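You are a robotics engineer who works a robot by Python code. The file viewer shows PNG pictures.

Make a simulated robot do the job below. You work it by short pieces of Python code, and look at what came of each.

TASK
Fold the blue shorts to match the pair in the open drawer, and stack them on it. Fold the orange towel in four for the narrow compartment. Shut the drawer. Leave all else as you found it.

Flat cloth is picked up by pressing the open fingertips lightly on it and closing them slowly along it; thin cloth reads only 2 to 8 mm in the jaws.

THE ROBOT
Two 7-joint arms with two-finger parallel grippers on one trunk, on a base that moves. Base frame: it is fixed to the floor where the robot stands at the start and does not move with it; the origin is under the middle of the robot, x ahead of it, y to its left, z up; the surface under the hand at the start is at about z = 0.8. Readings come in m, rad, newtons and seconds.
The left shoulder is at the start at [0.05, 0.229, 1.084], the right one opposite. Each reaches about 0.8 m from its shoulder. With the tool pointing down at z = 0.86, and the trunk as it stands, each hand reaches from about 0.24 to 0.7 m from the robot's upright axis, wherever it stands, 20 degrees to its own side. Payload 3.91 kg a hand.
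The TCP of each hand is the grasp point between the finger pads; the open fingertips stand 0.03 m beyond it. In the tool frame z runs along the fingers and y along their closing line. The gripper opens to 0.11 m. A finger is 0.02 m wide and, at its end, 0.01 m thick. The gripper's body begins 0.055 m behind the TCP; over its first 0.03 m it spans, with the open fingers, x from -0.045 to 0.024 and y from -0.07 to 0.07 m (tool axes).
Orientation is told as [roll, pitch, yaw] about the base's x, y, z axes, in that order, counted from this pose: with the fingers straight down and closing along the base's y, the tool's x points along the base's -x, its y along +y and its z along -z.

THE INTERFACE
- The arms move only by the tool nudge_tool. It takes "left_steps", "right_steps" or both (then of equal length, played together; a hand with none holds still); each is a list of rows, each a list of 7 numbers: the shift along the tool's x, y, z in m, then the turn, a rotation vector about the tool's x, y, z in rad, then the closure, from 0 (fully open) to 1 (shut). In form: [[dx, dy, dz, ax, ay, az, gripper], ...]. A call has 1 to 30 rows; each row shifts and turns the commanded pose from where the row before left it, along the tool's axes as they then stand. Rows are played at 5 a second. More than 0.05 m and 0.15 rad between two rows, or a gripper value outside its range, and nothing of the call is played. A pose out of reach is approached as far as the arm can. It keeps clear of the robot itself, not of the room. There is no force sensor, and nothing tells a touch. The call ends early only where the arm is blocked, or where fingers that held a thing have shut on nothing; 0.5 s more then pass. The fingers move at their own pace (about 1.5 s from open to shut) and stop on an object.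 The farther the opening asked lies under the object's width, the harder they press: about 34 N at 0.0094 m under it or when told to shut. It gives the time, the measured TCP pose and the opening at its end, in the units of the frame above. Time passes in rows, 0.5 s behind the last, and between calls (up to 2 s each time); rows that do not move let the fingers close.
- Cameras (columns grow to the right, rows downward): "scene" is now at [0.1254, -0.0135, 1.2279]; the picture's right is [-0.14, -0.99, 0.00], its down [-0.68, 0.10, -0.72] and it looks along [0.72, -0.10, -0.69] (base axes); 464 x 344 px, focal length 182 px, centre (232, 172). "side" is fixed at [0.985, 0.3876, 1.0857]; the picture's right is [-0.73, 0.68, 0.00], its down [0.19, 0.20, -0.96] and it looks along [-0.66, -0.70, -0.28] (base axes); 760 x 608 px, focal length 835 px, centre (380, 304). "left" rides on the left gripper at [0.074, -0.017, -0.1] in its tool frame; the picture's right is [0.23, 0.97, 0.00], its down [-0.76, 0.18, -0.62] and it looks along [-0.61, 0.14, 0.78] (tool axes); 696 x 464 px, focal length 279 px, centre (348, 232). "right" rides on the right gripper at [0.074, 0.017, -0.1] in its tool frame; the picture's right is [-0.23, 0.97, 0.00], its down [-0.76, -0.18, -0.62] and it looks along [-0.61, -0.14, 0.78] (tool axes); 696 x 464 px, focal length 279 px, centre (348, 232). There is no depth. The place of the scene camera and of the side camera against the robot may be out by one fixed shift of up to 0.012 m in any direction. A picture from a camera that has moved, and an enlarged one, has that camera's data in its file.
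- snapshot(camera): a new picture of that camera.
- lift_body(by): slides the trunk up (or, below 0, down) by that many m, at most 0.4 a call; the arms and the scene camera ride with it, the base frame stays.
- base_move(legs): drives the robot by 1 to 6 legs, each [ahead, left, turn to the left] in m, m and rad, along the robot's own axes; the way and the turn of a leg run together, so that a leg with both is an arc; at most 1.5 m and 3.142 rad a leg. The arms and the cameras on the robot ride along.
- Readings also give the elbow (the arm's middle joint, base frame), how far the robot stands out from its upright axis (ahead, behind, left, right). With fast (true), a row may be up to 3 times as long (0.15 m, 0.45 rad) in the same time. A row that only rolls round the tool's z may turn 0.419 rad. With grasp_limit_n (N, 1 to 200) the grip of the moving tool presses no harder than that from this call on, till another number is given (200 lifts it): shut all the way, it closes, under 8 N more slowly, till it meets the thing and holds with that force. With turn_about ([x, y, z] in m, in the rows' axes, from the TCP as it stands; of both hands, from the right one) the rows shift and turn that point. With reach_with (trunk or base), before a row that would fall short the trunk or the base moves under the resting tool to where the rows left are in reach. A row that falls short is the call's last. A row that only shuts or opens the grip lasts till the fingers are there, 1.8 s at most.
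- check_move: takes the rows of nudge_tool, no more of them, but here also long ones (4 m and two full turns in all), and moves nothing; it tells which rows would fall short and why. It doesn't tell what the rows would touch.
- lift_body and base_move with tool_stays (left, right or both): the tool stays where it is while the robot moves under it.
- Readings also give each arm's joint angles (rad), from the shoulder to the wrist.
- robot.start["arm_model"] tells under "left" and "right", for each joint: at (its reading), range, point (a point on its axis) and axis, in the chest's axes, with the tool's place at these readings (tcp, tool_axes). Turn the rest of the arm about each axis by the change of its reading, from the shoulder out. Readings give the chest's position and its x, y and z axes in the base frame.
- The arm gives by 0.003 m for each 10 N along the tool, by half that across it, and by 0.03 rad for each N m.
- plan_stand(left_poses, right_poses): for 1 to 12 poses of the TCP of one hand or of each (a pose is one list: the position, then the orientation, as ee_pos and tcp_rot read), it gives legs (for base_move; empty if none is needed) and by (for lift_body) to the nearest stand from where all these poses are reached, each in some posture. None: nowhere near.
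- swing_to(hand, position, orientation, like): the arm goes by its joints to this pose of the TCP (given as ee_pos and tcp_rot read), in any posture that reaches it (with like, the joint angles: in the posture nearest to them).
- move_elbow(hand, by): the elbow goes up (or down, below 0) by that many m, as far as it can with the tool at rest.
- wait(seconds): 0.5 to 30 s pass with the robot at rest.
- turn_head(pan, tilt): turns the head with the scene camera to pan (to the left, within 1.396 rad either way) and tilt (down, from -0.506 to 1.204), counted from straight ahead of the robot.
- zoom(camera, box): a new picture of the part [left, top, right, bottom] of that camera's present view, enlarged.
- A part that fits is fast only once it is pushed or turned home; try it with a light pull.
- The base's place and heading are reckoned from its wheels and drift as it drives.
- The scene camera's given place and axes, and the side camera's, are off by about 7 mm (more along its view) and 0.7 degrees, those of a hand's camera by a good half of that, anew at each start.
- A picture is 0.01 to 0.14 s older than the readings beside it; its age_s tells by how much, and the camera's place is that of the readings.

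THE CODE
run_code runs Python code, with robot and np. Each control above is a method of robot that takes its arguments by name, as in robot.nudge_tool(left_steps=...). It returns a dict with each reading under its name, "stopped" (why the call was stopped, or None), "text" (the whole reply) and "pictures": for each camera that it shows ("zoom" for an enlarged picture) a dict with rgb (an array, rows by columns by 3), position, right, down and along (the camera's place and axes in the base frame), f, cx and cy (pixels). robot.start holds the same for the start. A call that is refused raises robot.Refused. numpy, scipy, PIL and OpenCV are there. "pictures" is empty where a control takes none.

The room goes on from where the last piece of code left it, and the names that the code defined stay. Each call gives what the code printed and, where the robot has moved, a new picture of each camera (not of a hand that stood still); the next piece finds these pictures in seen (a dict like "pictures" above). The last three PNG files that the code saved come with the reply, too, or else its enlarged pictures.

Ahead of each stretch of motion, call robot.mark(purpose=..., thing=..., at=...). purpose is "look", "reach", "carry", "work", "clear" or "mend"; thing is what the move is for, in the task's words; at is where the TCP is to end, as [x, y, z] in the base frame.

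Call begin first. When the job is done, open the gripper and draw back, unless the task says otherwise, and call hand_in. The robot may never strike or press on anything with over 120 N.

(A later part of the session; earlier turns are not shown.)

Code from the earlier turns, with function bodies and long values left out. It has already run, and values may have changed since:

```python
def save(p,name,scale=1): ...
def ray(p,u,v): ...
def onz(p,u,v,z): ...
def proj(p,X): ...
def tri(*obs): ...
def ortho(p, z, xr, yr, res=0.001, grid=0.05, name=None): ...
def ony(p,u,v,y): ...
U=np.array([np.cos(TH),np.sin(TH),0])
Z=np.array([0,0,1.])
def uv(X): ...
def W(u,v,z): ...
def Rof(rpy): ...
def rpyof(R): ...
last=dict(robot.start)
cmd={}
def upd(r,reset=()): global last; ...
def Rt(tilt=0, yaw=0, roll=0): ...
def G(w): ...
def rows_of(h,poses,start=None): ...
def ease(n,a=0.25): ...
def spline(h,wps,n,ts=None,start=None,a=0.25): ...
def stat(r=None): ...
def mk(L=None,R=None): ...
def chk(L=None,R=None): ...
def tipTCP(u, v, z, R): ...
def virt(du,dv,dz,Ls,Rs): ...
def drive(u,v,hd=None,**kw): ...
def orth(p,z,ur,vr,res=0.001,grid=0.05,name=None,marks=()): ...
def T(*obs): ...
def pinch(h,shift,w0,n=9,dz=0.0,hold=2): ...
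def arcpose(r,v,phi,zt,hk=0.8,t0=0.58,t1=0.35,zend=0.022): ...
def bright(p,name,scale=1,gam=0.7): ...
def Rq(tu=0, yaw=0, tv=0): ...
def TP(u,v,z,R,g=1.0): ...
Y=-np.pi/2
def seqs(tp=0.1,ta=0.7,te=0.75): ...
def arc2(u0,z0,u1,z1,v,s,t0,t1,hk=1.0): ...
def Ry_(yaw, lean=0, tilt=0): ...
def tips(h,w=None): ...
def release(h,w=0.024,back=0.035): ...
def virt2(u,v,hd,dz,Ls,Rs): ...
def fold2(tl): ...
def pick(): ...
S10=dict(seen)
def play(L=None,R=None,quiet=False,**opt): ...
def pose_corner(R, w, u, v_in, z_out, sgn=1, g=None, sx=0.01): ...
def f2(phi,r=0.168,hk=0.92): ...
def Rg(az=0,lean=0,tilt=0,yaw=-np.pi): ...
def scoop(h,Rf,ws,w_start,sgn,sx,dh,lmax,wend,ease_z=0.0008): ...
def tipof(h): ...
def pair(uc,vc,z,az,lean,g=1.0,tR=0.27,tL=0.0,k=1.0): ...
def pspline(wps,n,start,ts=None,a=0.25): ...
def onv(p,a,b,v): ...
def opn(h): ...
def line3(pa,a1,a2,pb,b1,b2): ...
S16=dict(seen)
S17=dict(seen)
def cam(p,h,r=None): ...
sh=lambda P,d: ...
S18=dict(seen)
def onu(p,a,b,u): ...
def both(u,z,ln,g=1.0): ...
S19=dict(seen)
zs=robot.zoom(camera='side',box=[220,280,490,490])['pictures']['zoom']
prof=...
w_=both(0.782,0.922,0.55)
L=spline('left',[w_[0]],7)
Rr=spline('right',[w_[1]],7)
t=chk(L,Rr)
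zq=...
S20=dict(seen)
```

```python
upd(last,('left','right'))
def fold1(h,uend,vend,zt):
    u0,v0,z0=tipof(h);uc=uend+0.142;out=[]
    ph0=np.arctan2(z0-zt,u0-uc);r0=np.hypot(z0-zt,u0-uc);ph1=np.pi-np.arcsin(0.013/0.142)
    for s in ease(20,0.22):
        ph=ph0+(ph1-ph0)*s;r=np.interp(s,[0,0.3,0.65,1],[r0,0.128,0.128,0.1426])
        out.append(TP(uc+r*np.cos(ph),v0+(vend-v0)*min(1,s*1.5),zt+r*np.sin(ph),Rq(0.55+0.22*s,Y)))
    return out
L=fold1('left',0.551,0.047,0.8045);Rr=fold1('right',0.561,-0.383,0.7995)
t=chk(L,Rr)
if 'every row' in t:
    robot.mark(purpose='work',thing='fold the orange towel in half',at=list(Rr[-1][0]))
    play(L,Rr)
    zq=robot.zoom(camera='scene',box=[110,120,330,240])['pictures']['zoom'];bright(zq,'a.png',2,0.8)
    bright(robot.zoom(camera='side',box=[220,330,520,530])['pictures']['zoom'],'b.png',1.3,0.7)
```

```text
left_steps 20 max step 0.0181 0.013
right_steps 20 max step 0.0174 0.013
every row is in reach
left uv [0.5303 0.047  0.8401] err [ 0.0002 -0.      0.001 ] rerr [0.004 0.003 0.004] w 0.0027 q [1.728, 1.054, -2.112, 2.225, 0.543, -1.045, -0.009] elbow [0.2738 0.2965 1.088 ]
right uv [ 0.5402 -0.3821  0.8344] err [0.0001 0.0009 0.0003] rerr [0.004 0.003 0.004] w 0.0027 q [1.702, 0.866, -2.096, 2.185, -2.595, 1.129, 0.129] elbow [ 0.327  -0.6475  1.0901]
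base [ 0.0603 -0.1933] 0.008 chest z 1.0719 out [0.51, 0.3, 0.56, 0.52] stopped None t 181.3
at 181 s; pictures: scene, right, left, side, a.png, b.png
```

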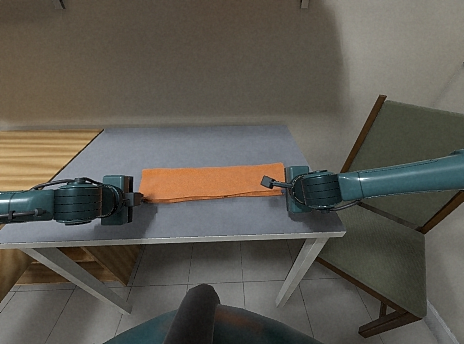

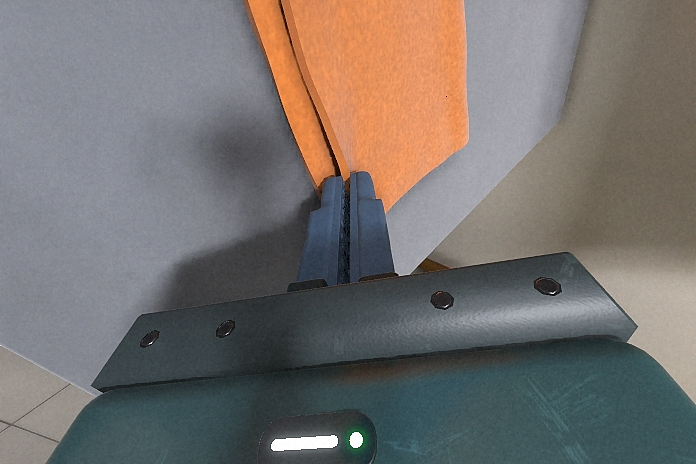

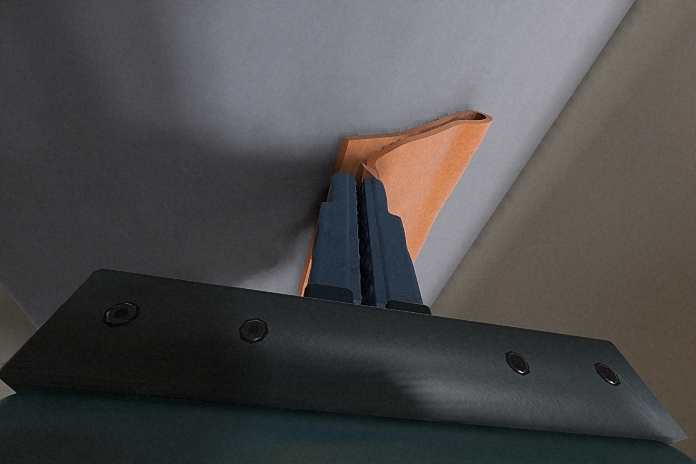

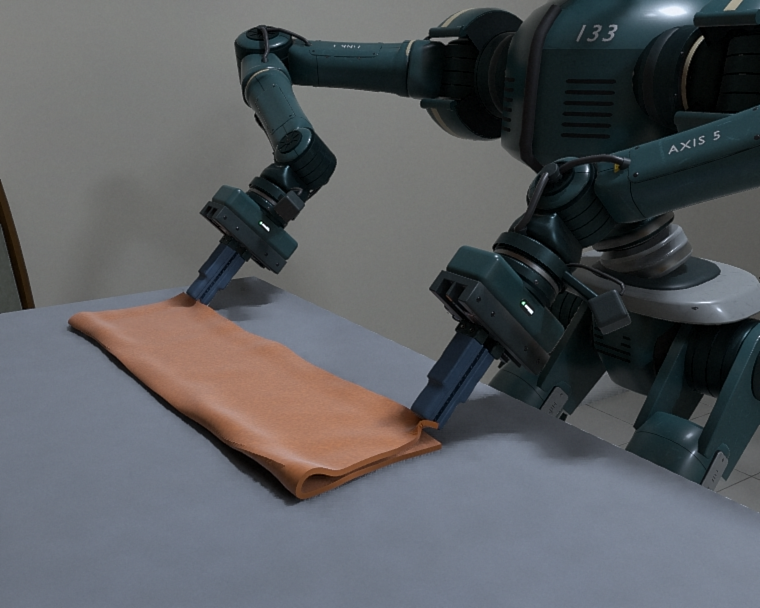

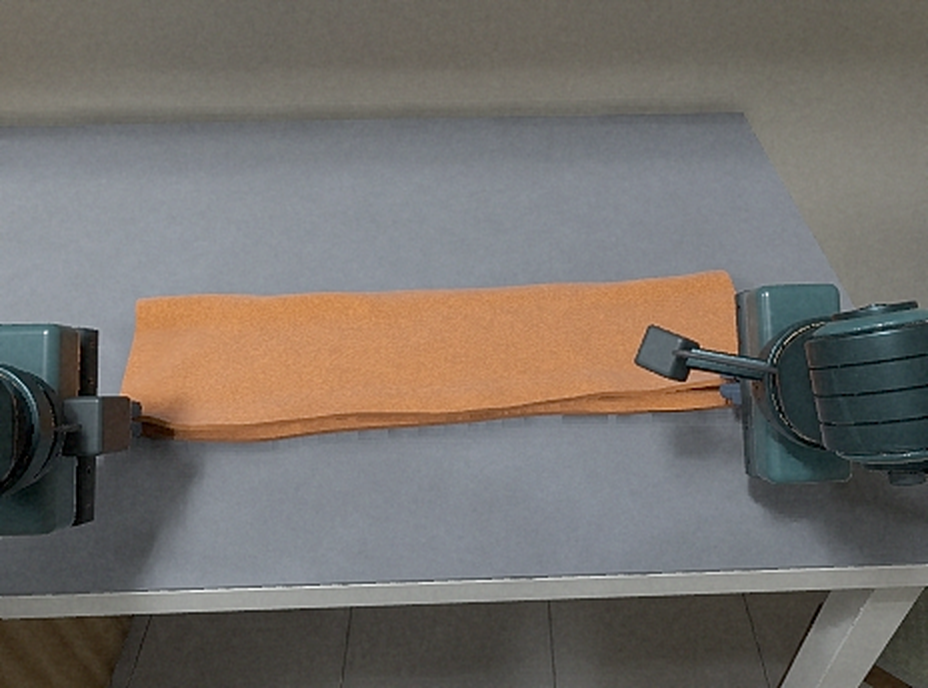

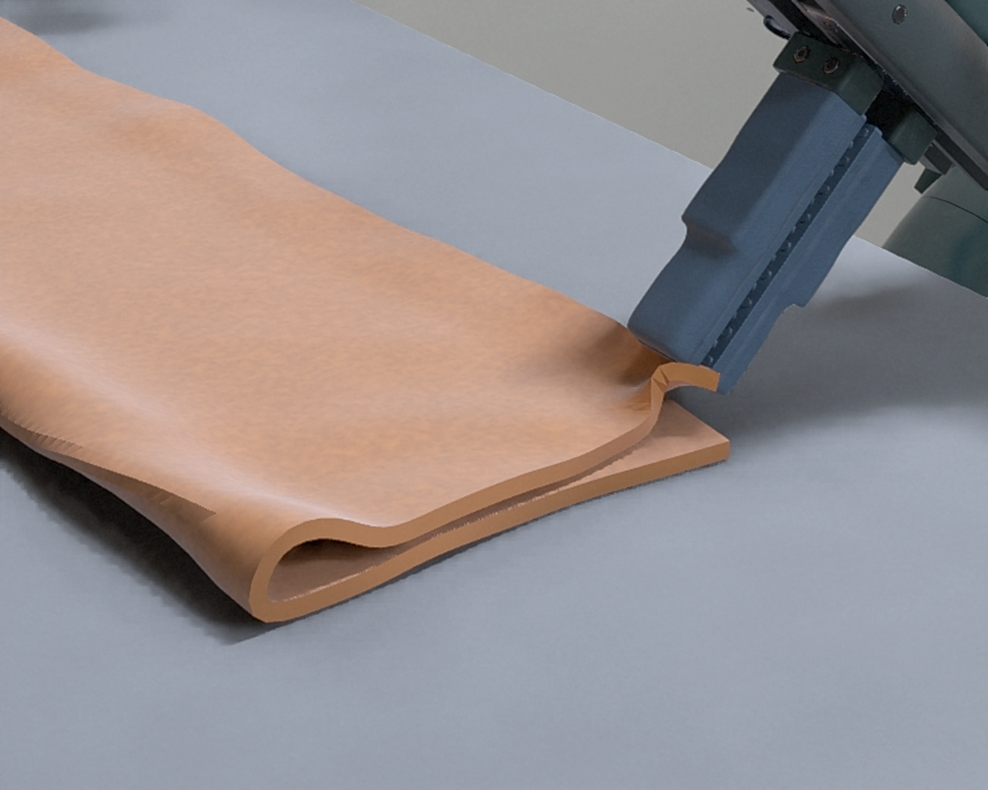

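```python
def rel2(h,d):
    p,R,g=cmd[h];p=p+W(d,0,-0.002);z=R[:,2]
    return [(p,R,1.0),(p,R,G(0.013)),(p-0.006*z+0.001*Z,R,G(0.02)),(p-0.022*z+0.003*Z,R,G(0.024))]
L=rel2('left',-0.001);Rr=rel2('right',-0.006)
L+=spline('left',[TP(0.50,0.075,0.89,Rq(0.45,Y*0.8),G(0.035)),TP(0.49,0.14,0.96,Rq(0.2,Y*0.6),G(0.05))],11,start=L[-1],a=0.15)
Rr+=spline('right',[TP(0.52,-0.385,0.88,Rq(0.55,Y*0.7),G(0.035)),TP(0.55,-0.37,0.94,Rq(0.4,Y*0.3),G(0.045))],11,start=Rr[-1],a=0.15)
t=chk(L,Rr)
if 'every row' in t:
    robot.mark(purpose='clear',thing='the orange towel',at=list(Rr[-1][0]))
    play(L,Rr)
    zq=robot.zoom(camera='scene',box=[120,130,320,230])['pictures']['zoom']
    orth(zq,0.809,(0.48,0.76),(-0.48,0.14),0.0007,name='a.png')
def fold2t(tl):
    Rs=[TP(0.615,0.055,0.86,Ry_(0,-0.15,tl)),TP(0.615,0.055,0.80,Ry_(0,-0.15,tl)),TP(0.615,0.04,0.80,Ry_(0,-0.33,tl)),TP(0.615,-0.03,0.96,Ry_(0,0.0,tl)),TP(0.62,-0.17,1.01,Ry_(0,0.4,tl)),TP(0.625,-0.32,0.95,Ry_(0,0.7,tl)),TP(0.625,-0.40,0.82,Ry_(0,0.75,tl))]
    return None,Rs
for st in ((0.10,0.0,0,0),(0.09,-0.02,0,0),(0.08,0.0,0,0)):
    for tl in (0.0,0.25): print(st,tl,virt2(*st,*fold2t(tl))[:160])
    print('pick',virt2(*st,[TP(0.62,-0.1,0.92,Rg(0,-0.25,0.1)),TP(0.62,-0.185,0.80,Rg(0,-0.3,0.1)),TP(0.6,-0.2,0.95,Rg(0,-0.4,0.1))],None)[:160])
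```

```text
left_steps 15 max step 0.0234 0.086
right_steps 15 max step 0.0175 0.119
every row is in reach
left uv [0.4842 0.1403 0.9909] err [0.0002 0.0003 0.0015] rerr [-0.002  0.003 -0.003] w 0.0486 q [2.138, 1.234, -1.885, 1.97, 1.698, -1.557, -0.234] elbow [0.2113 0.3212 1.132 ]
right uv [ 0.5389 -0.3695  0.9684] err [0.0005 0.0005 0.0008] rerr [ 0.004 -0.001  0.001] w 0.0456 q [2.136, 0.777, -2.012, 1.995, -1.597, 1.225, -1.466] elbow [ 0.315  -0.627   1.1901]
base [ 0.0603 -0.1933] 0.008 chest z 1.0719 out [0.51, 0.3, 0.58, 0.5] stopped None t 185.2
(0.1, 0.0, 0, 0) 0.0 right hand would fall short: row 7 (row 7: joint 7 at its end (1 is at the shoulder); short by 0.081 m and 0.017 rad; another posture of the arm reaches the las
(0.1, 0.0, 0, 0) 0.25 right hand would fall short: row 7 (row 7: joint 7 at its end (1 is at the shoulder); short by 0.042 m and 0.017 rad; another posture of the arm reaches the las
pick left hand would fall short: row 2, 3 (row 2: the arm would meet the other arm; short by 0.047 m and 0.017 rad; another posture of the arm reaches the last pose;
(0.09, -0.02, 0, 0) 0.0 right hand would fall short: row 7 (row 7: joint 7 at its end (1 is at the shoulder); short by 0.071 m and 0.035 rad; another posture of the arm reaches the las
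(0.09, -0.02, 0, 0) 0.25 right hand would fall short: row 7 (row 7: joint 7 at its end (1 is at the shoulder); short by 0.028 m and 0.017 rad; another posture of the arm reaches the las
pick left hand would fall short: row 3 (row 3: the arm would meet the other arm; short by 0.111 m and 0.07 rad; another posture of the arm reaches the last pose; wit
(0.08, 0.0, 0, 0) 0.0 right hand would fall short: row 7 (row 7: joint 7 at its end (1 is at the shoulder); short by 0.101 m and 0.017 rad; another posture of the arm reaches the las
(0.08, 0.0, 0, 0) 0.25 right hand would fall short: row 7 (row 7: joint 7 at its end (1 is at the shoulder); short by 0.054 m and 0.017 rad; another posture of the arm reaches the las
pick left hand would fall short: row 2, 3 (row 2: the arm would meet the other arm; short by 0.012 m and 0.0 rad; another posture of the arm reaches the last pose; w
at 185 s; pictures: scene, right, left, side, a.png
```

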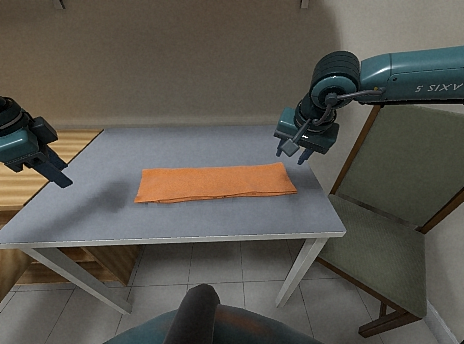

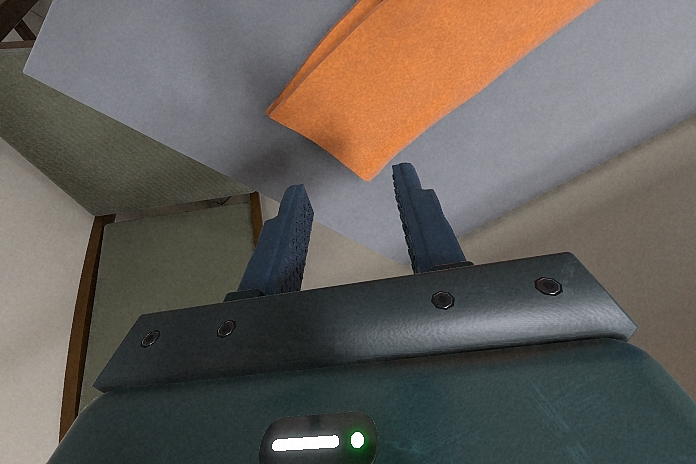

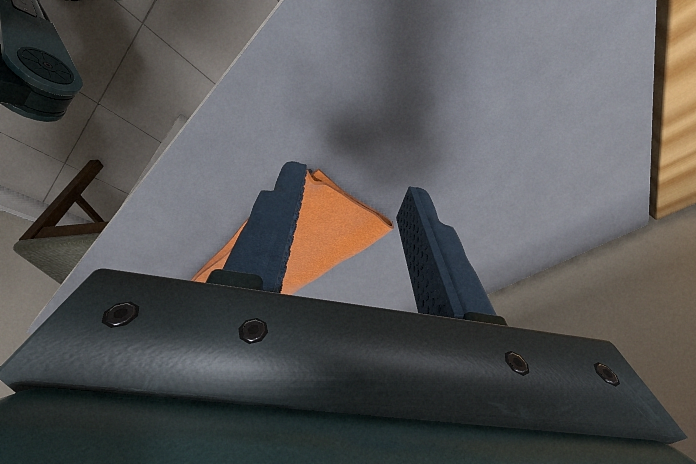

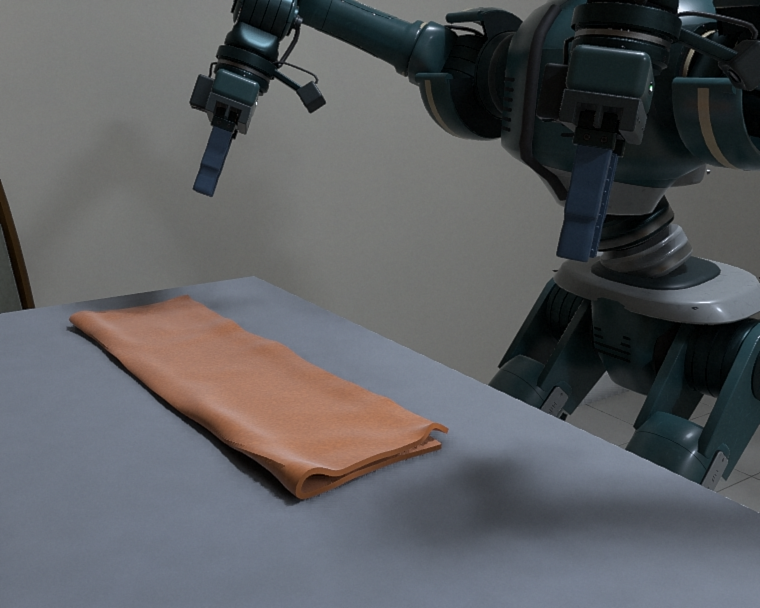

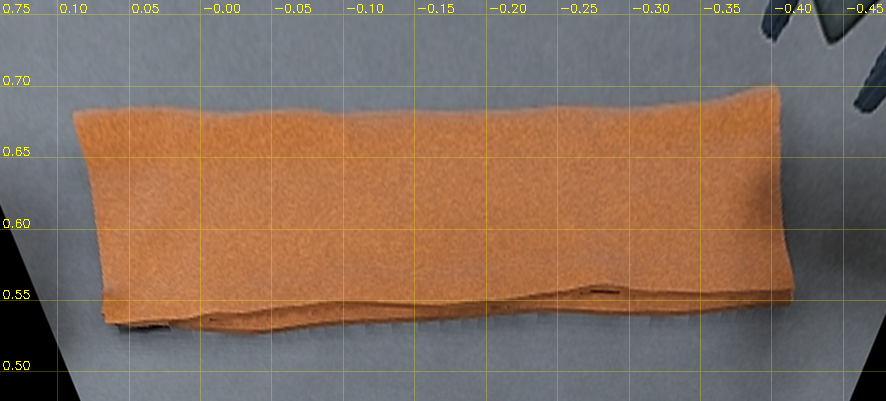

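```python
def fold2t(tl):
    Rs=[TP(0.58,-0.15,0.92,Rg(0,0,tl,-1.8)),TP(0.612,0.06,0.86,Rg(0,-0.15,tl)),TP(0.612,0.06,0.80,Rg(0,-0.15,tl)),TP(0.612,0.04,0.80,Rg(0,-0.33,tl)),TP(0.615,-0.03,0.96,Rg(0,0.0,tl)),TP(0.62,-0.17,1.01,Rg(0,0.4,tl)),TP(0.622,-0.32,0.95,Rg(0,0.7,tl)),TP(0.625,-0.40,0.82,Rg(0,0.75,tl)),TP(0.62,-0.3,0.9,Rg(0,0.2,tl)),TP(0.615,-0.18,0.80,Rg(0,-0.4,tl)),TP(0.55,-0.2,1.07,Rg(np.pi/2,-0.2,0))]
    return None,Rs
for st in ((0.10,-0.04,0,0),(0.08,-0.02,0,0),(0.08,0.0,0,0),(0.06,0.0,0,0)):
    for tl in (0.0,0.15): print(st,tl,virt2(*st,*fold2t(tl))[:160])
```

```text
(0.1, -0.04, 0, 0) 0.0 right hand would fall short: row 4 (row 4: joint 2 at its end (1 is at the shoulder); short by 0.006 m and 0.07 rad; another posture of the arm reaches the last
(0.1, -0.04, 0, 0) 0.15 every row is in reach
(0.08, -0.02, 0, 0) 0.0 every row is in reach
(0.08, -0.02, 0, 0) 0.15 every row is in reach
(0.08, 0.0, 0, 0) 0.0 every row is in reach
(0.08, 0.0, 0, 0) 0.15 every row is in reach
(0.06, 0.0, 0, 0) 0.0 right hand would fall short: row 8 (row 8: joint 4 at its end (1 is at the shoulder); short by 0.004 m and 0.0 rad; another posture of the arm reaches the last 
(0.06, 0.0, 0, 0) 0.15 every row is in reach
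at 185 s; pictures: scene, side
```

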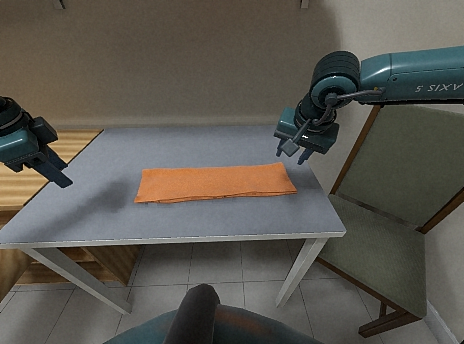

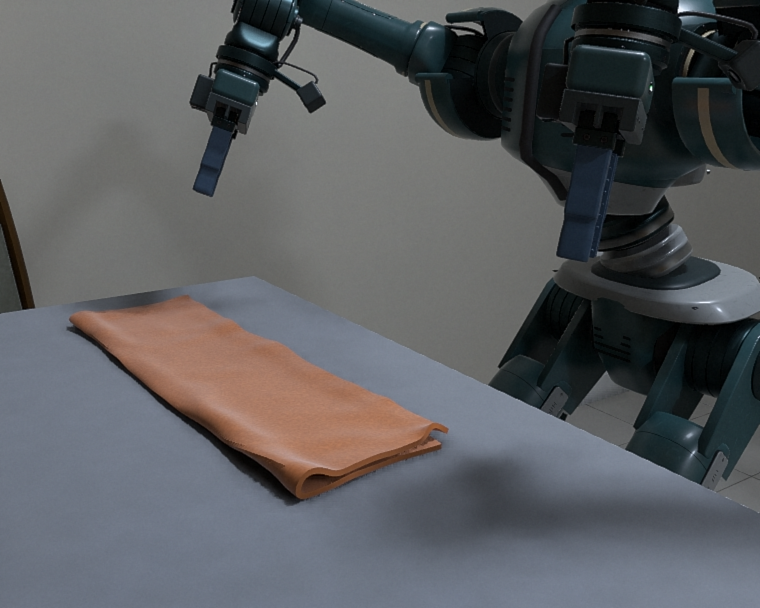

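```python
print('chair top',T((S16['scene'],382,96),(S10['scene'],458,98)),'seat',T((S16['scene'],331,194),(S17['right'],474,187)))
w0=0.042;ln0=0.13
pre=TP(0.612,0.064,0.845,Rg(0,-ln0,0.0),G(w0))
robot.mark(purpose='reach',thing='the left end of the orange towel',at=list(pre[0]))
r=drive(0.085,-0.01,0.0)
Rr=spline('right',[TP(0.595,-0.05,0.915,Rg(0,-0.05,0.17,-1.9),G(0.044)),pre],24,a=0.15)
t=chk(None,Rr)
if 'every row' in t:
    play(None,Rr)
    zr=robot.zoom(camera='right',box=[220,30,500,290])['pictures']['zoom'];bright(zr,'a.png',1.2,0.7)
```

```text
chair top (array([ 0.952 , -0.8719,  0.9538]), array([0.002, 0.002])) seat (array([ 0.8193, -0.7503,  0.4804]), array([0.0114, 0.0114]))
left uv [0.5115 0.3156 0.9906] err [0. 0. 0.] rerr [0. 0. 0.] w 0.0486 q [2.138, 1.234, -1.885, 1.97, 1.698, -1.557, -0.234] elbow [0.2402 0.4988 1.1321]
right uv [ 0.5613 -0.1943  0.9678] err [0. 0. 0.] rerr [0. 0. 0.] w 0.0456 q [2.135, 0.777, -2.014, 1.995, -1.597, 1.223, -1.464] elbow [ 0.3351 -0.4501  1.19  ]
base [ 0.0832 -0.0108] -0.003 chest z 1.072 out [0.51, 0.3, 0.58, 0.5] stopped None t 187.6
right_steps 24 max step 0.0144 0.126
every row is in reach
left uv [0.5117 0.3156 0.9907] err [0.0002 0.     0.0001] rerr [ 0.     0.    -0.002] w 0.0486 q [2.138, 1.232, -1.885, 1.97, 1.698, -1.557, -0.234] elbow [0.2402 0.4997 1.132 ]
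right uv [0.6123 0.0681 0.875 ] err [0.0003 0.0002 0.0003] rerr [ 0.001 -0.     0.   ] w 0.0426 q [1.754, -0.314, -2.065, 0.712, -1.108, 1.468, 0.934] elbow [ 0.4204 -0.1322  1.115 ]
base [ 0.0833 -0.0104] -0.003 chest z 1.0719 out [0.63, 0.3, 0.58, 0.3] stopped None t 192.8
at 193 s; pictures: scene, right, left, side, a.png
```

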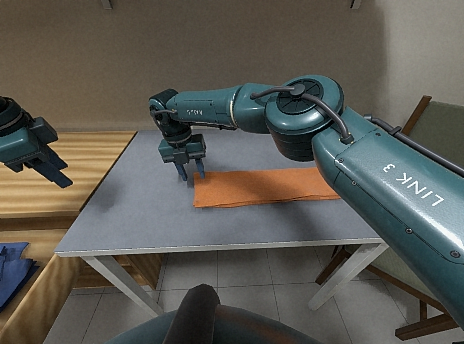

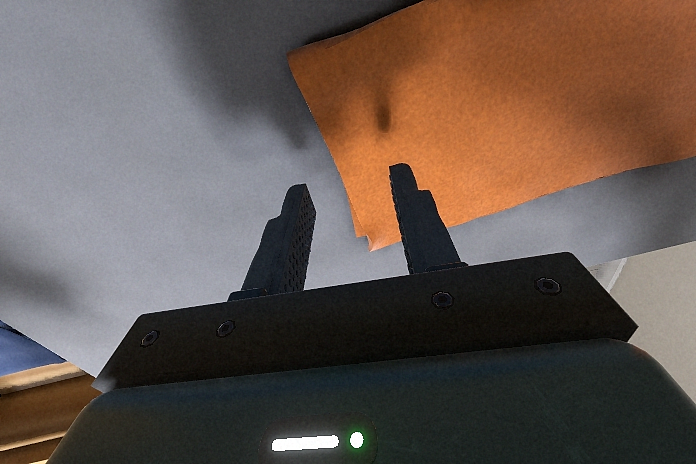

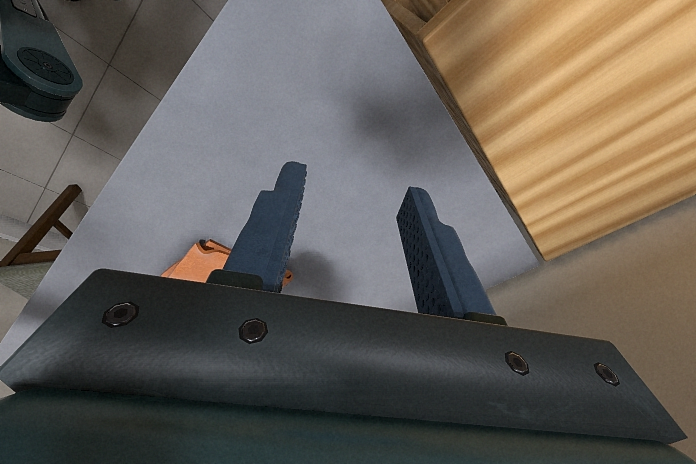

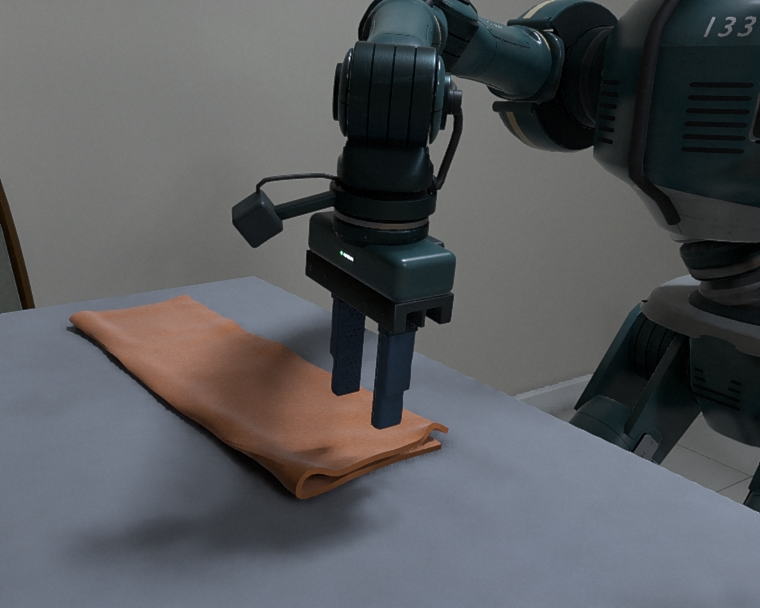

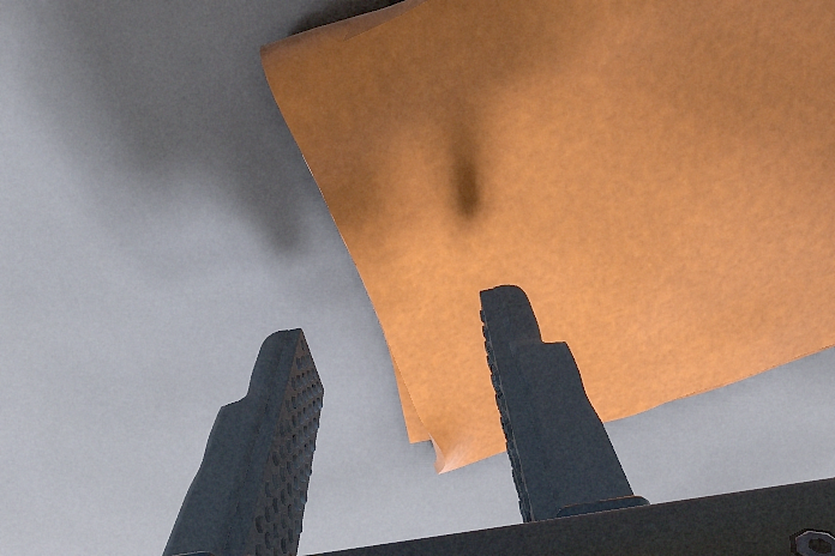

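```python
S21=dict(seen);zc_=cam(zr,'right')
E=[uv(onz(zc_,a/1.2,b/1.2,z_)) for a,b,z_ in ((261,47,0.812),(305,160,0.807),(355,262,0.806),(388,345,0.803),(410,443,0.80))]
print(np.array(E))
ve=np.interp(0.61,[e[0] for e in E][::-1],[e[1] for e in E][::-1]);print('edge v',ve)
upd(last,('right',))
w0=0.042;ln0=np.arcsin(0.0055/(w0+0.005))
gr=pose_corner(Rg(0,-ln0,0.0),w0,0.611,ve+0.007-w0,0.7955,sgn=-1,sx=0.0)
Rr=spline('right',[sh(gr,(0,0,0.02)),gr],7,ts=[0,0.45,1])
t=chk(None,Rr)
if 'every row' in t:
    play(None,Rr)
    bright(robot.zoom(camera='side',box=[280,380,480,520])['pictures']['zoom'],'a.png',1.3,0.7)
```

```text
[[0.6753 0.0788 0.812 ]
 [0.6487 0.077  0.807 ]
 [0.6181 0.0717 0.806 ]
 [0.5868 0.0687 0.803 ]
 [0.5418 0.0704 0.8   ]]
edge v 0.070889029981336
right_steps 7 max step 0.0113 0.006
every row is in reach
left uv [0.5115 0.3156 0.9908] err [0.     0.     0.0002] rerr [ 0.     0.    -0.002] w 0.0486 q [2.136, 1.234, -1.885, 1.97, 1.696, -1.555, -0.234] elbow [0.2402 0.4997 1.132 ]
right uv [0.6109 0.0602 0.8297] err [-0.0001 -0.      0.0014] rerr [-0.003 -0.002  0.   ] w 0.0426 q [1.663, -0.278, -2.053, 0.757, -1.201, 1.398, 0.965] elbow [ 0.4268 -0.1432  1.0899]
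base [ 0.0833 -0.0104] -0.003 chest z 1.0725 out [0.63, 0.3, 0.58, 0.3] stopped None t 194.5
at 194 s; pictures: scene, right, side, a.png
```

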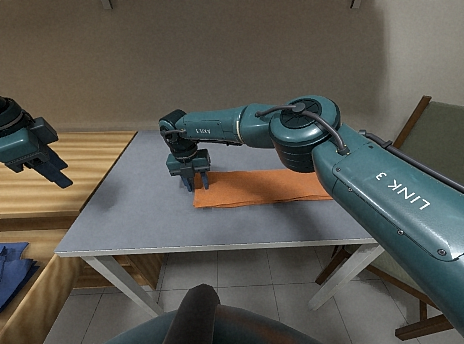

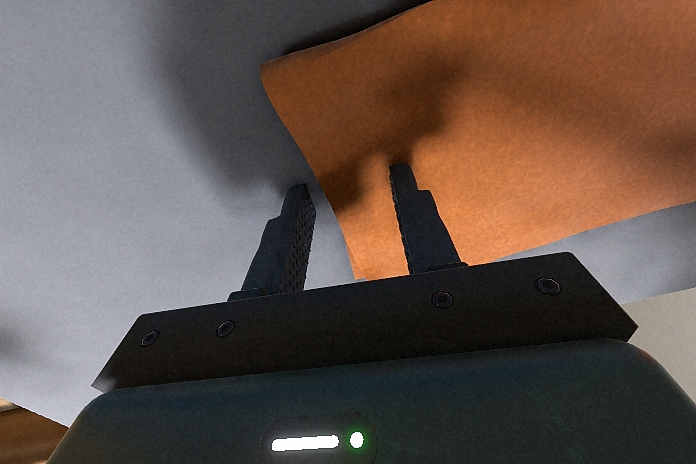

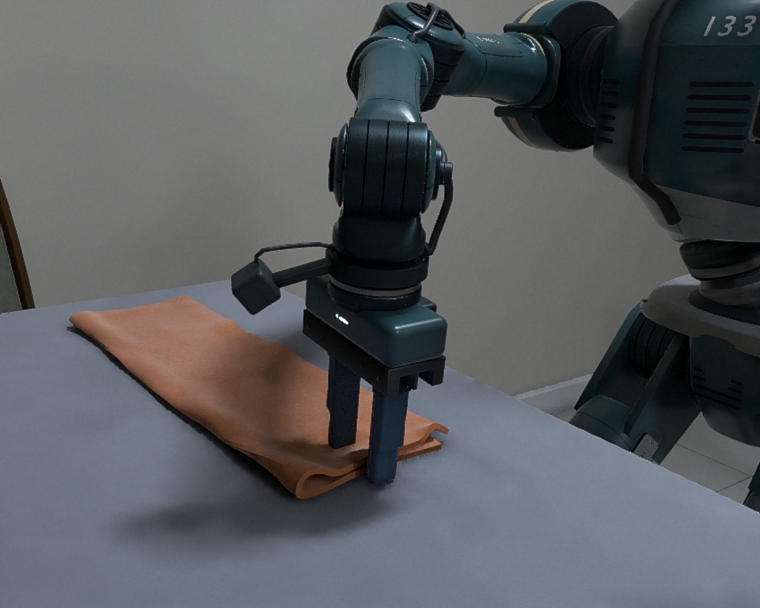

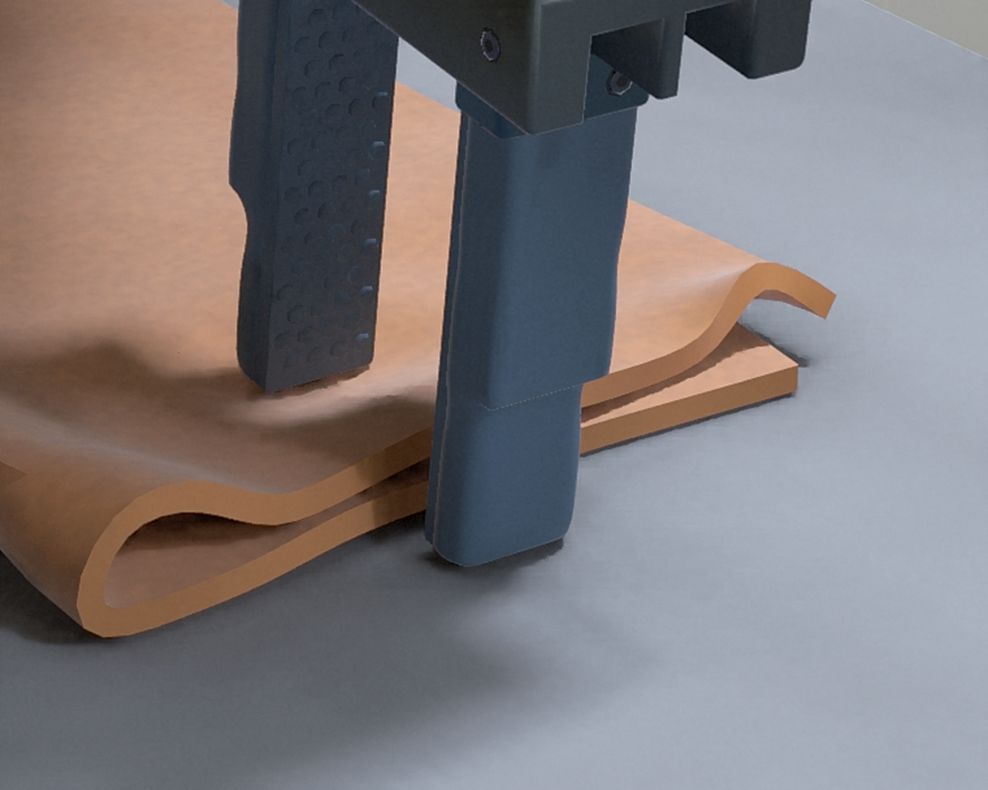

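```python
ws=[0.038,0.034,0.030,0.026,0.022,0.018,0.014,0.010,0.005]
Rr=scoop('right',lambda l:Rg(0,-l,0.0),ws,w0,-1,0.0,0.0055,0.28,0.009,ease_z=-0.0012)
t=chk(None,Rr)
if 'every row' in t:
    robot.mark(purpose='work',thing='pinch the end of the orange towel',at=list(Rr[-1][0]))
    play(None,Rr)
    bright(robot.zoom(camera='side',box=[270,360,480,520])['pictures']['zoom'],'a.png',1.3,0.7)
    bright(robot.zoom(camera='right',box=[250,90,460,260])['pictures']['zoom'],'b.png',1.2,0.7)
```

```text
right_steps 11 max step 0.0021 0.039
every row is in reach
left uv [0.5115 0.3156 0.9908] err [0.     0.     0.0002] rerr [ 0.     0.    -0.002] w 0.0486 q [2.138, 1.232, -1.883, 1.97, 1.7, -1.557, -0.236] elbow [0.2401 0.4997 1.1311]
right uv [0.6102 0.0484 0.8291] err [-0.0008 -0.0001  0.0017] rerr [ 0.001 -0.003  0.002] w 0.0095 q [1.628, -0.349, -2.059, 0.649, -1.292, 1.539, 0.948] elbow [ 0.4187 -0.1223  1.079 ]
base [ 0.0833 -0.0104] -0.003 chest z 1.0715 out [0.63, 0.3, 0.58, 0.3] stopped None t 197.5
at 198 s; pictures: scene, right, side, a.png, b.png
```

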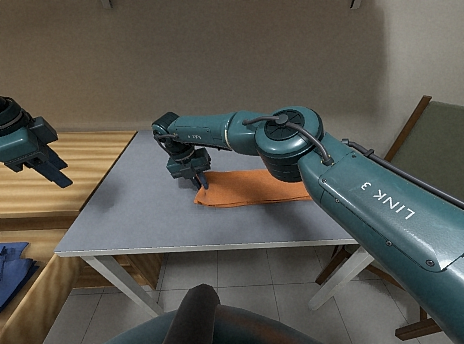

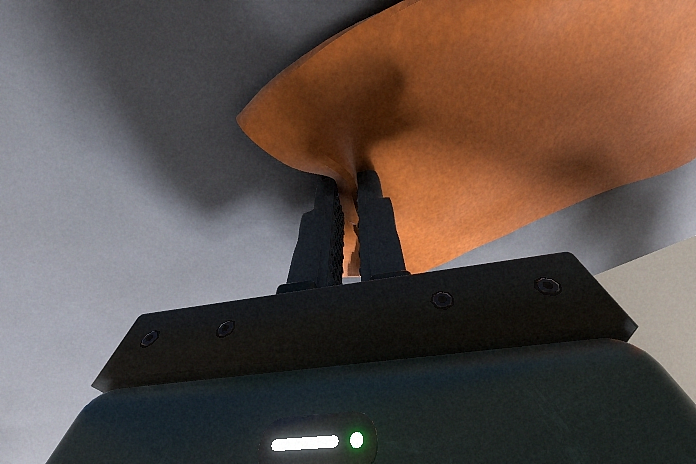

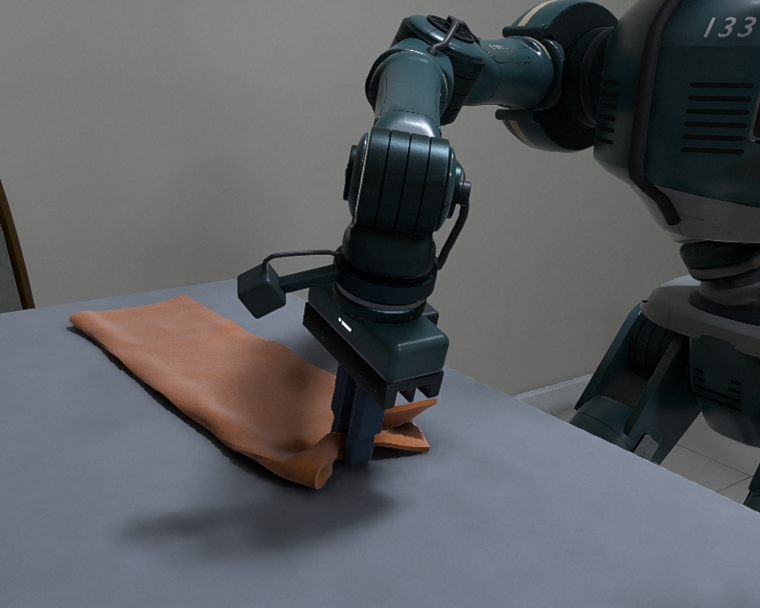

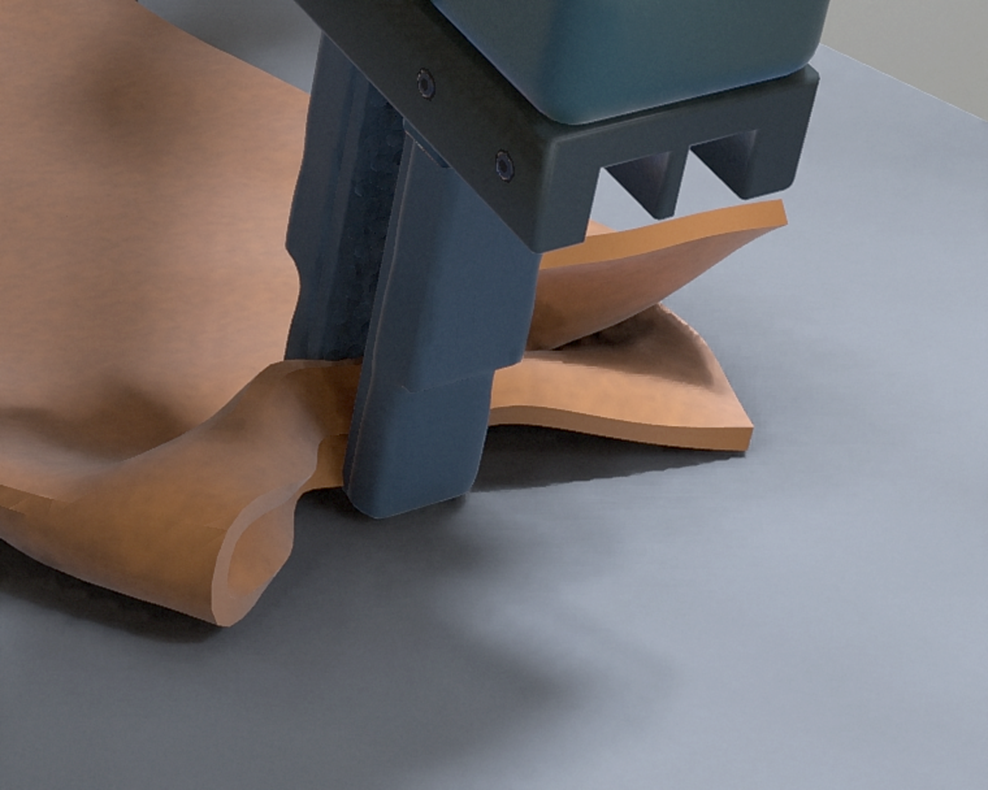

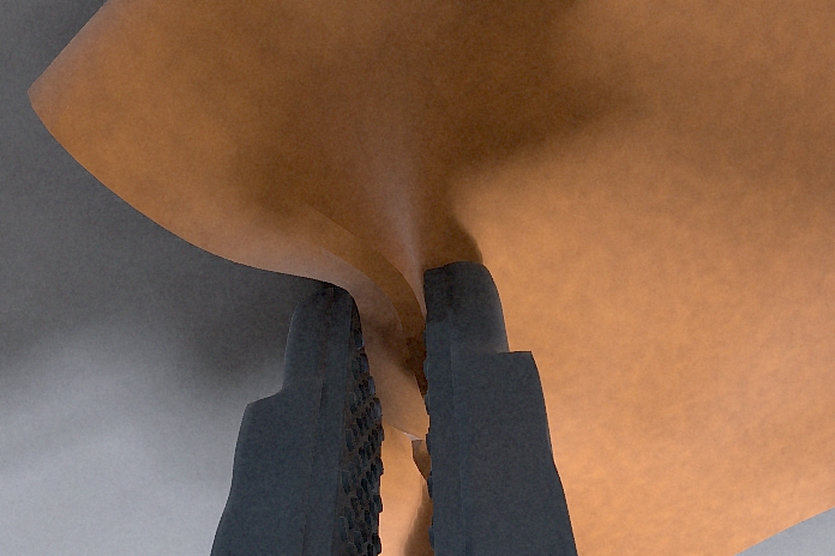

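```python
u0,v0,z0=tipof('right');print(u0,v0,z0)
VC=-0.168;r_=v0-VC
def f2t(s):
    phi=s*np.pi
    ln=np.interp(s,[0,0.2,0.5,0.8,1],[-0.28,-0.08,0.35,0.68,0.72])
    return TP(u0+0.017*s,VC+r_*np.cos(phi),z0+0.002+0.88*r_*np.sin(phi)+0.02*s,Rg(0,ln,0.0))
Rr=[f2t(s) for s in ease(28,0.2)*0.965]
t=chk(None,Rr)
if 'every row' in t:
    robot.mark(purpose='work',thing='fold the orange towel in four',at=list(f2t(1)[0]))
    play(None,Rr)
    zq=robot.zoom(camera='scene',box=[255,140,395,235])['pictures']['zoom'];bright(zq,'a.png',2,0.8)
    zs=robot.zoom(camera='side',box=[30,220,350,450])['pictures']['zoom'];bright(zs,'b.png',1.3,0.7)
```

```text
0.6109999999999998 0.040213779453734444 0.7985563995814615
right_steps 28 max step 0.028 0.058
every row is in reach
left uv [0.5116 0.3156 0.9907] err [0.0001 0.     0.0001] rerr [ 0.     0.    -0.002] w 0.0486 q [2.136, 1.234, -1.885, 1.97, 1.698, -1.555, -0.234] elbow [0.2401 0.4997 1.1322]
right uv [ 0.6273 -0.395   0.8635] err [-0.0001 -0.0005  0.0008] rerr [-0.006 -0.003 -0.004] w 0.0072 q [1.475, 0.939, -1.644, 0.892, -0.81, 1.485, -0.138] elbow [ 0.3309 -0.4828  1.052 ]
base [ 0.0833 -0.0104] -0.003 chest z 1.0724 out [0.64, 0.3, 0.58, 0.56] stopped None t 203.5
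at 204 s; pictures: scene, right, side, a.png, b.png
```

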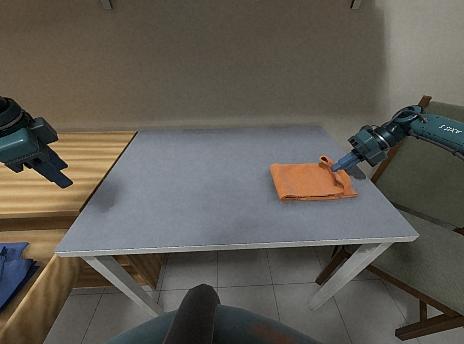

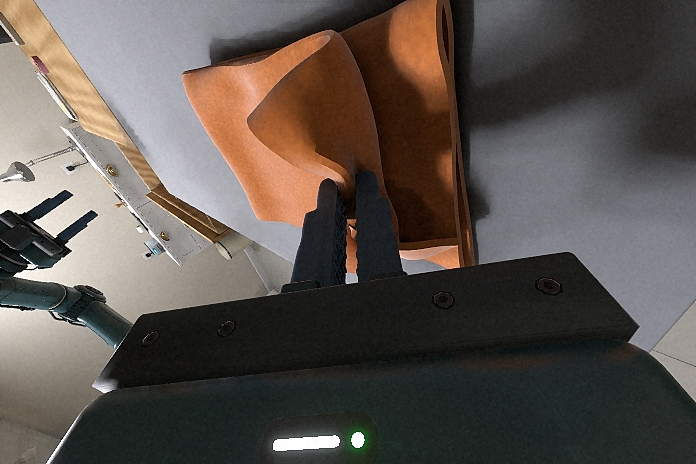

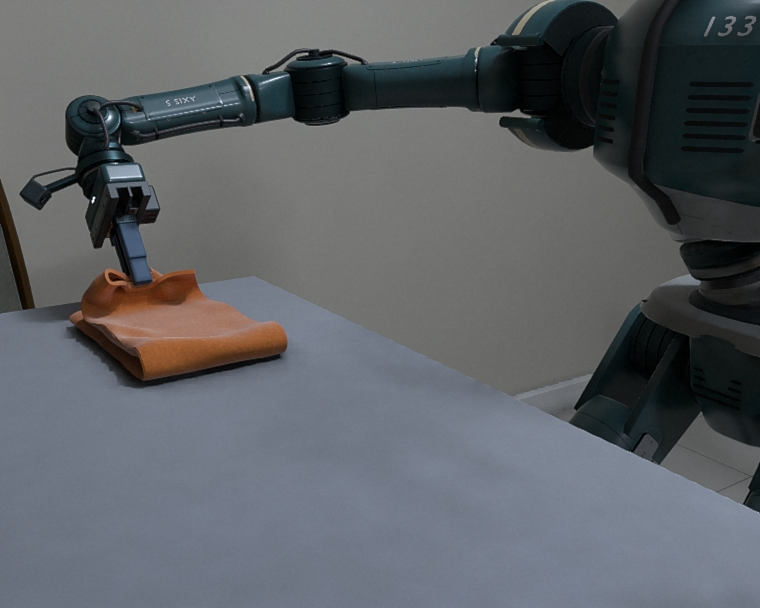

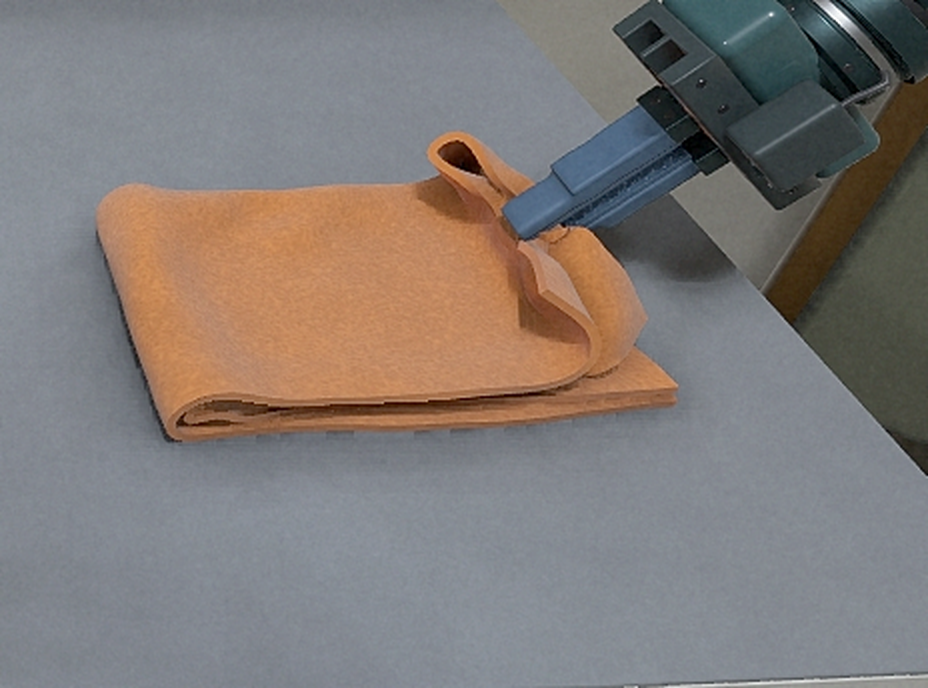

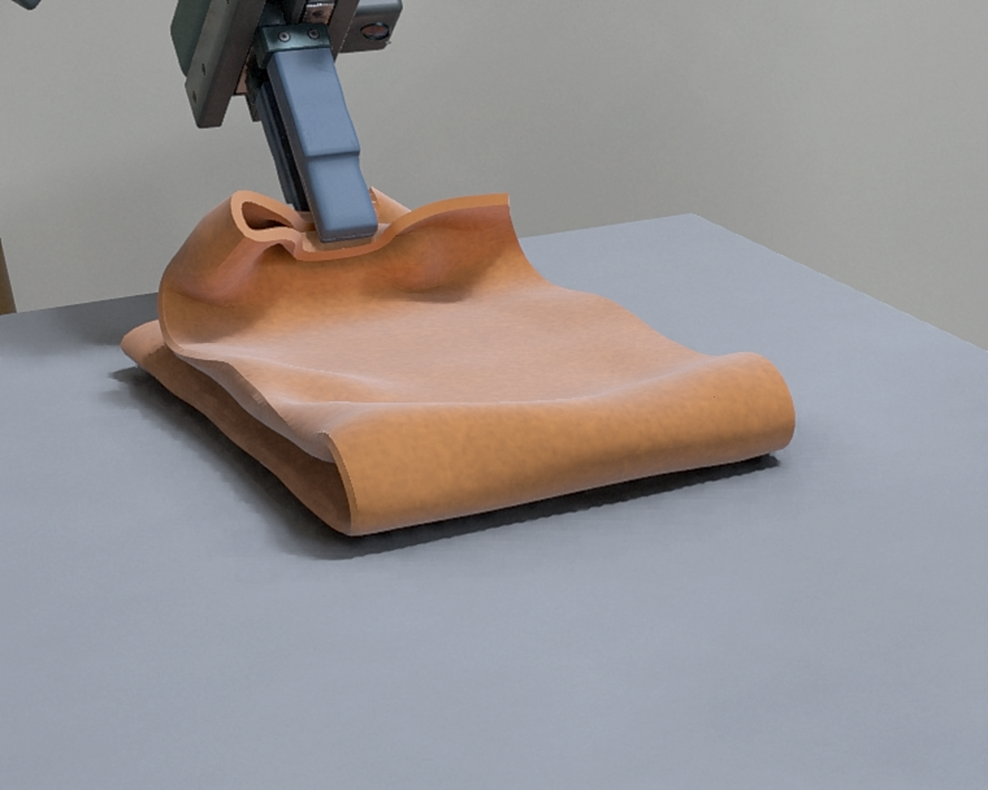

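```python
S22=dict(seen)
print('fold near',T((zq,169/2,425/2),(zs,794/1.3,410/1.3)),'fold far',T((zq,97/2,218/2),(zs,350/1.3,490/1.3)))
print('lower corner',uv(onz(zq,677/2,388/2,0.808)),'far',uv(onz(cam(S22['right'],'right'),447,5,0.805)),uv(onz(cam(S22['right'],'right'),466,230,0.803)))
print('top corner near',T((zq,543/2,293/2),(zs,509/1.3,198/1.3)),'top far',T((zq,435/2,150/2),(zs,238/1.3,215/1.3)))
def onu(p,a,b,u):
    o,d=ray(p,a,b);t=(u-o@U)/(d@U);return uv(o+d*t)
top=np.array([onu(zq,a/2,b/2,0.553) for a,b in ((543,293),(575,313),(595,345),(590,370),(550,385),(420,398),(280,402),(200,396),(174,412),(172,432),(185,439),(400,428),(676,402))]);print(top);print(np.cumsum(np.linalg.norm(np.diff(top,axis=0),axis=1)))
```

```text
fold near (array([ 0.5426, -0.1784,  0.8175]), array([0.001, 0.001])) fold far (array([ 0.6875, -0.1793,  0.8166]), array([0.0047, 0.0047]))
lower corner [ 0.5583 -0.4176  0.808 ] far [ 0.6925 -0.4115  0.805 ] [ 0.5853 -0.4208  0.803 ]
top corner near (array([ 0.5719, -0.342 ,  0.8596]), array([0.0006, 0.0006])) top far (array([ 0.6704, -0.3355,  0.8662]), array([0.0034, 0.0034]))
[[ 0.553  -0.3252  0.8777]
 [ 0.553  -0.3438  0.8652]
 [ 0.553  -0.3609  0.8449]
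 [ 0.553  -0.3654  0.8289]
 [ 0.553  -0.351   0.8199]
 [ 0.553  -0.2938  0.8148]
 [ 0.553  -0.2304  0.8161]
 [ 0.553  -0.1934  0.8223]
 [ 0.553  -0.1837  0.8123]
 [ 0.553  -0.1853  0.7985]
 [ 0.553  -0.1922  0.7932]
 [ 0.553  -0.2911  0.7944]
 [ 0.553  -0.4157  0.8046]]
[0.0224 0.049  0.0656 0.0826 0.14   0.2035 0.241  0.2549 0.2688 0.2775
 0.3764 0.5014]
at 204 s; pictures: none, as the robot has not moved
```

```python
upd(last,('right',))
p,R,g=cmd['right'];z=R[:,2]
p1=p+W(0,-0.006,-0.008)
Rr=[(p+W(0,-0.003,-0.005),R,1.0),(p1,R,1.0),(p1+W(0,-0.003,0),R,G(0.018)),(p1+W(0,-0.010,0.001),R,G(0.03)),(p1+W(0,-0.022,0.008),R,G(0.034)),(p1+W(0,-0.032,0.028),R,G(0.034))]
Rr+=spline('right',[TP(0.625,-0.405,0.905,Rg(0,0.45,0),G(0.04)),TP(0.62,-0.33,0.92,Rg(0,0.2,0),G(0.05))],8,start=Rr[-1],a=0.15)
t=chk(None,Rr)
if 'every row' in t:
    robot.mark(purpose='clear',thing='the orange towel',at=list(Rr[-1][0]))
    play(None,Rr)
    zq=robot.zoom(camera='scene',box=[255,140,395,235])['pictures']['zoom'];bright(zq,'a.png',2,0.8)
    zs=robot.zoom(camera='side',box=[30,220,350,450])['pictures']['zoom'];bright(zs,'b.png',1.3,0.7)
```

```text
right_steps 14 max step 0.027 0.079
every row is in reach
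left uv [0.5117 0.3155 0.9907] err [ 0.0001 -0.0001  0.0001] rerr [ 0.     0.    -0.002] w 0.0486 q [2.136, 1.234, -1.885, 1.972, 1.696, -1.555, -0.234] elbow [0.2401 0.4997 1.1322]
right uv [ 0.6199 -0.3363  0.9498] err [-0.0001 -0.0003  0.0004] rerr [0.006 0.001 0.002] w 0.0483 q [1.84, 0.89, -1.798, 1.311, -1.215, 1.52, 0.398] elbow [ 0.3365 -0.474   1.1241]
base [ 0.0833 -0.0104] -0.003 chest z 1.0728 out [0.64, 0.3, 0.58, 0.52] stopped None t 207.0
at 207 s; pictures: scene, right, side, a.png, b.png
```

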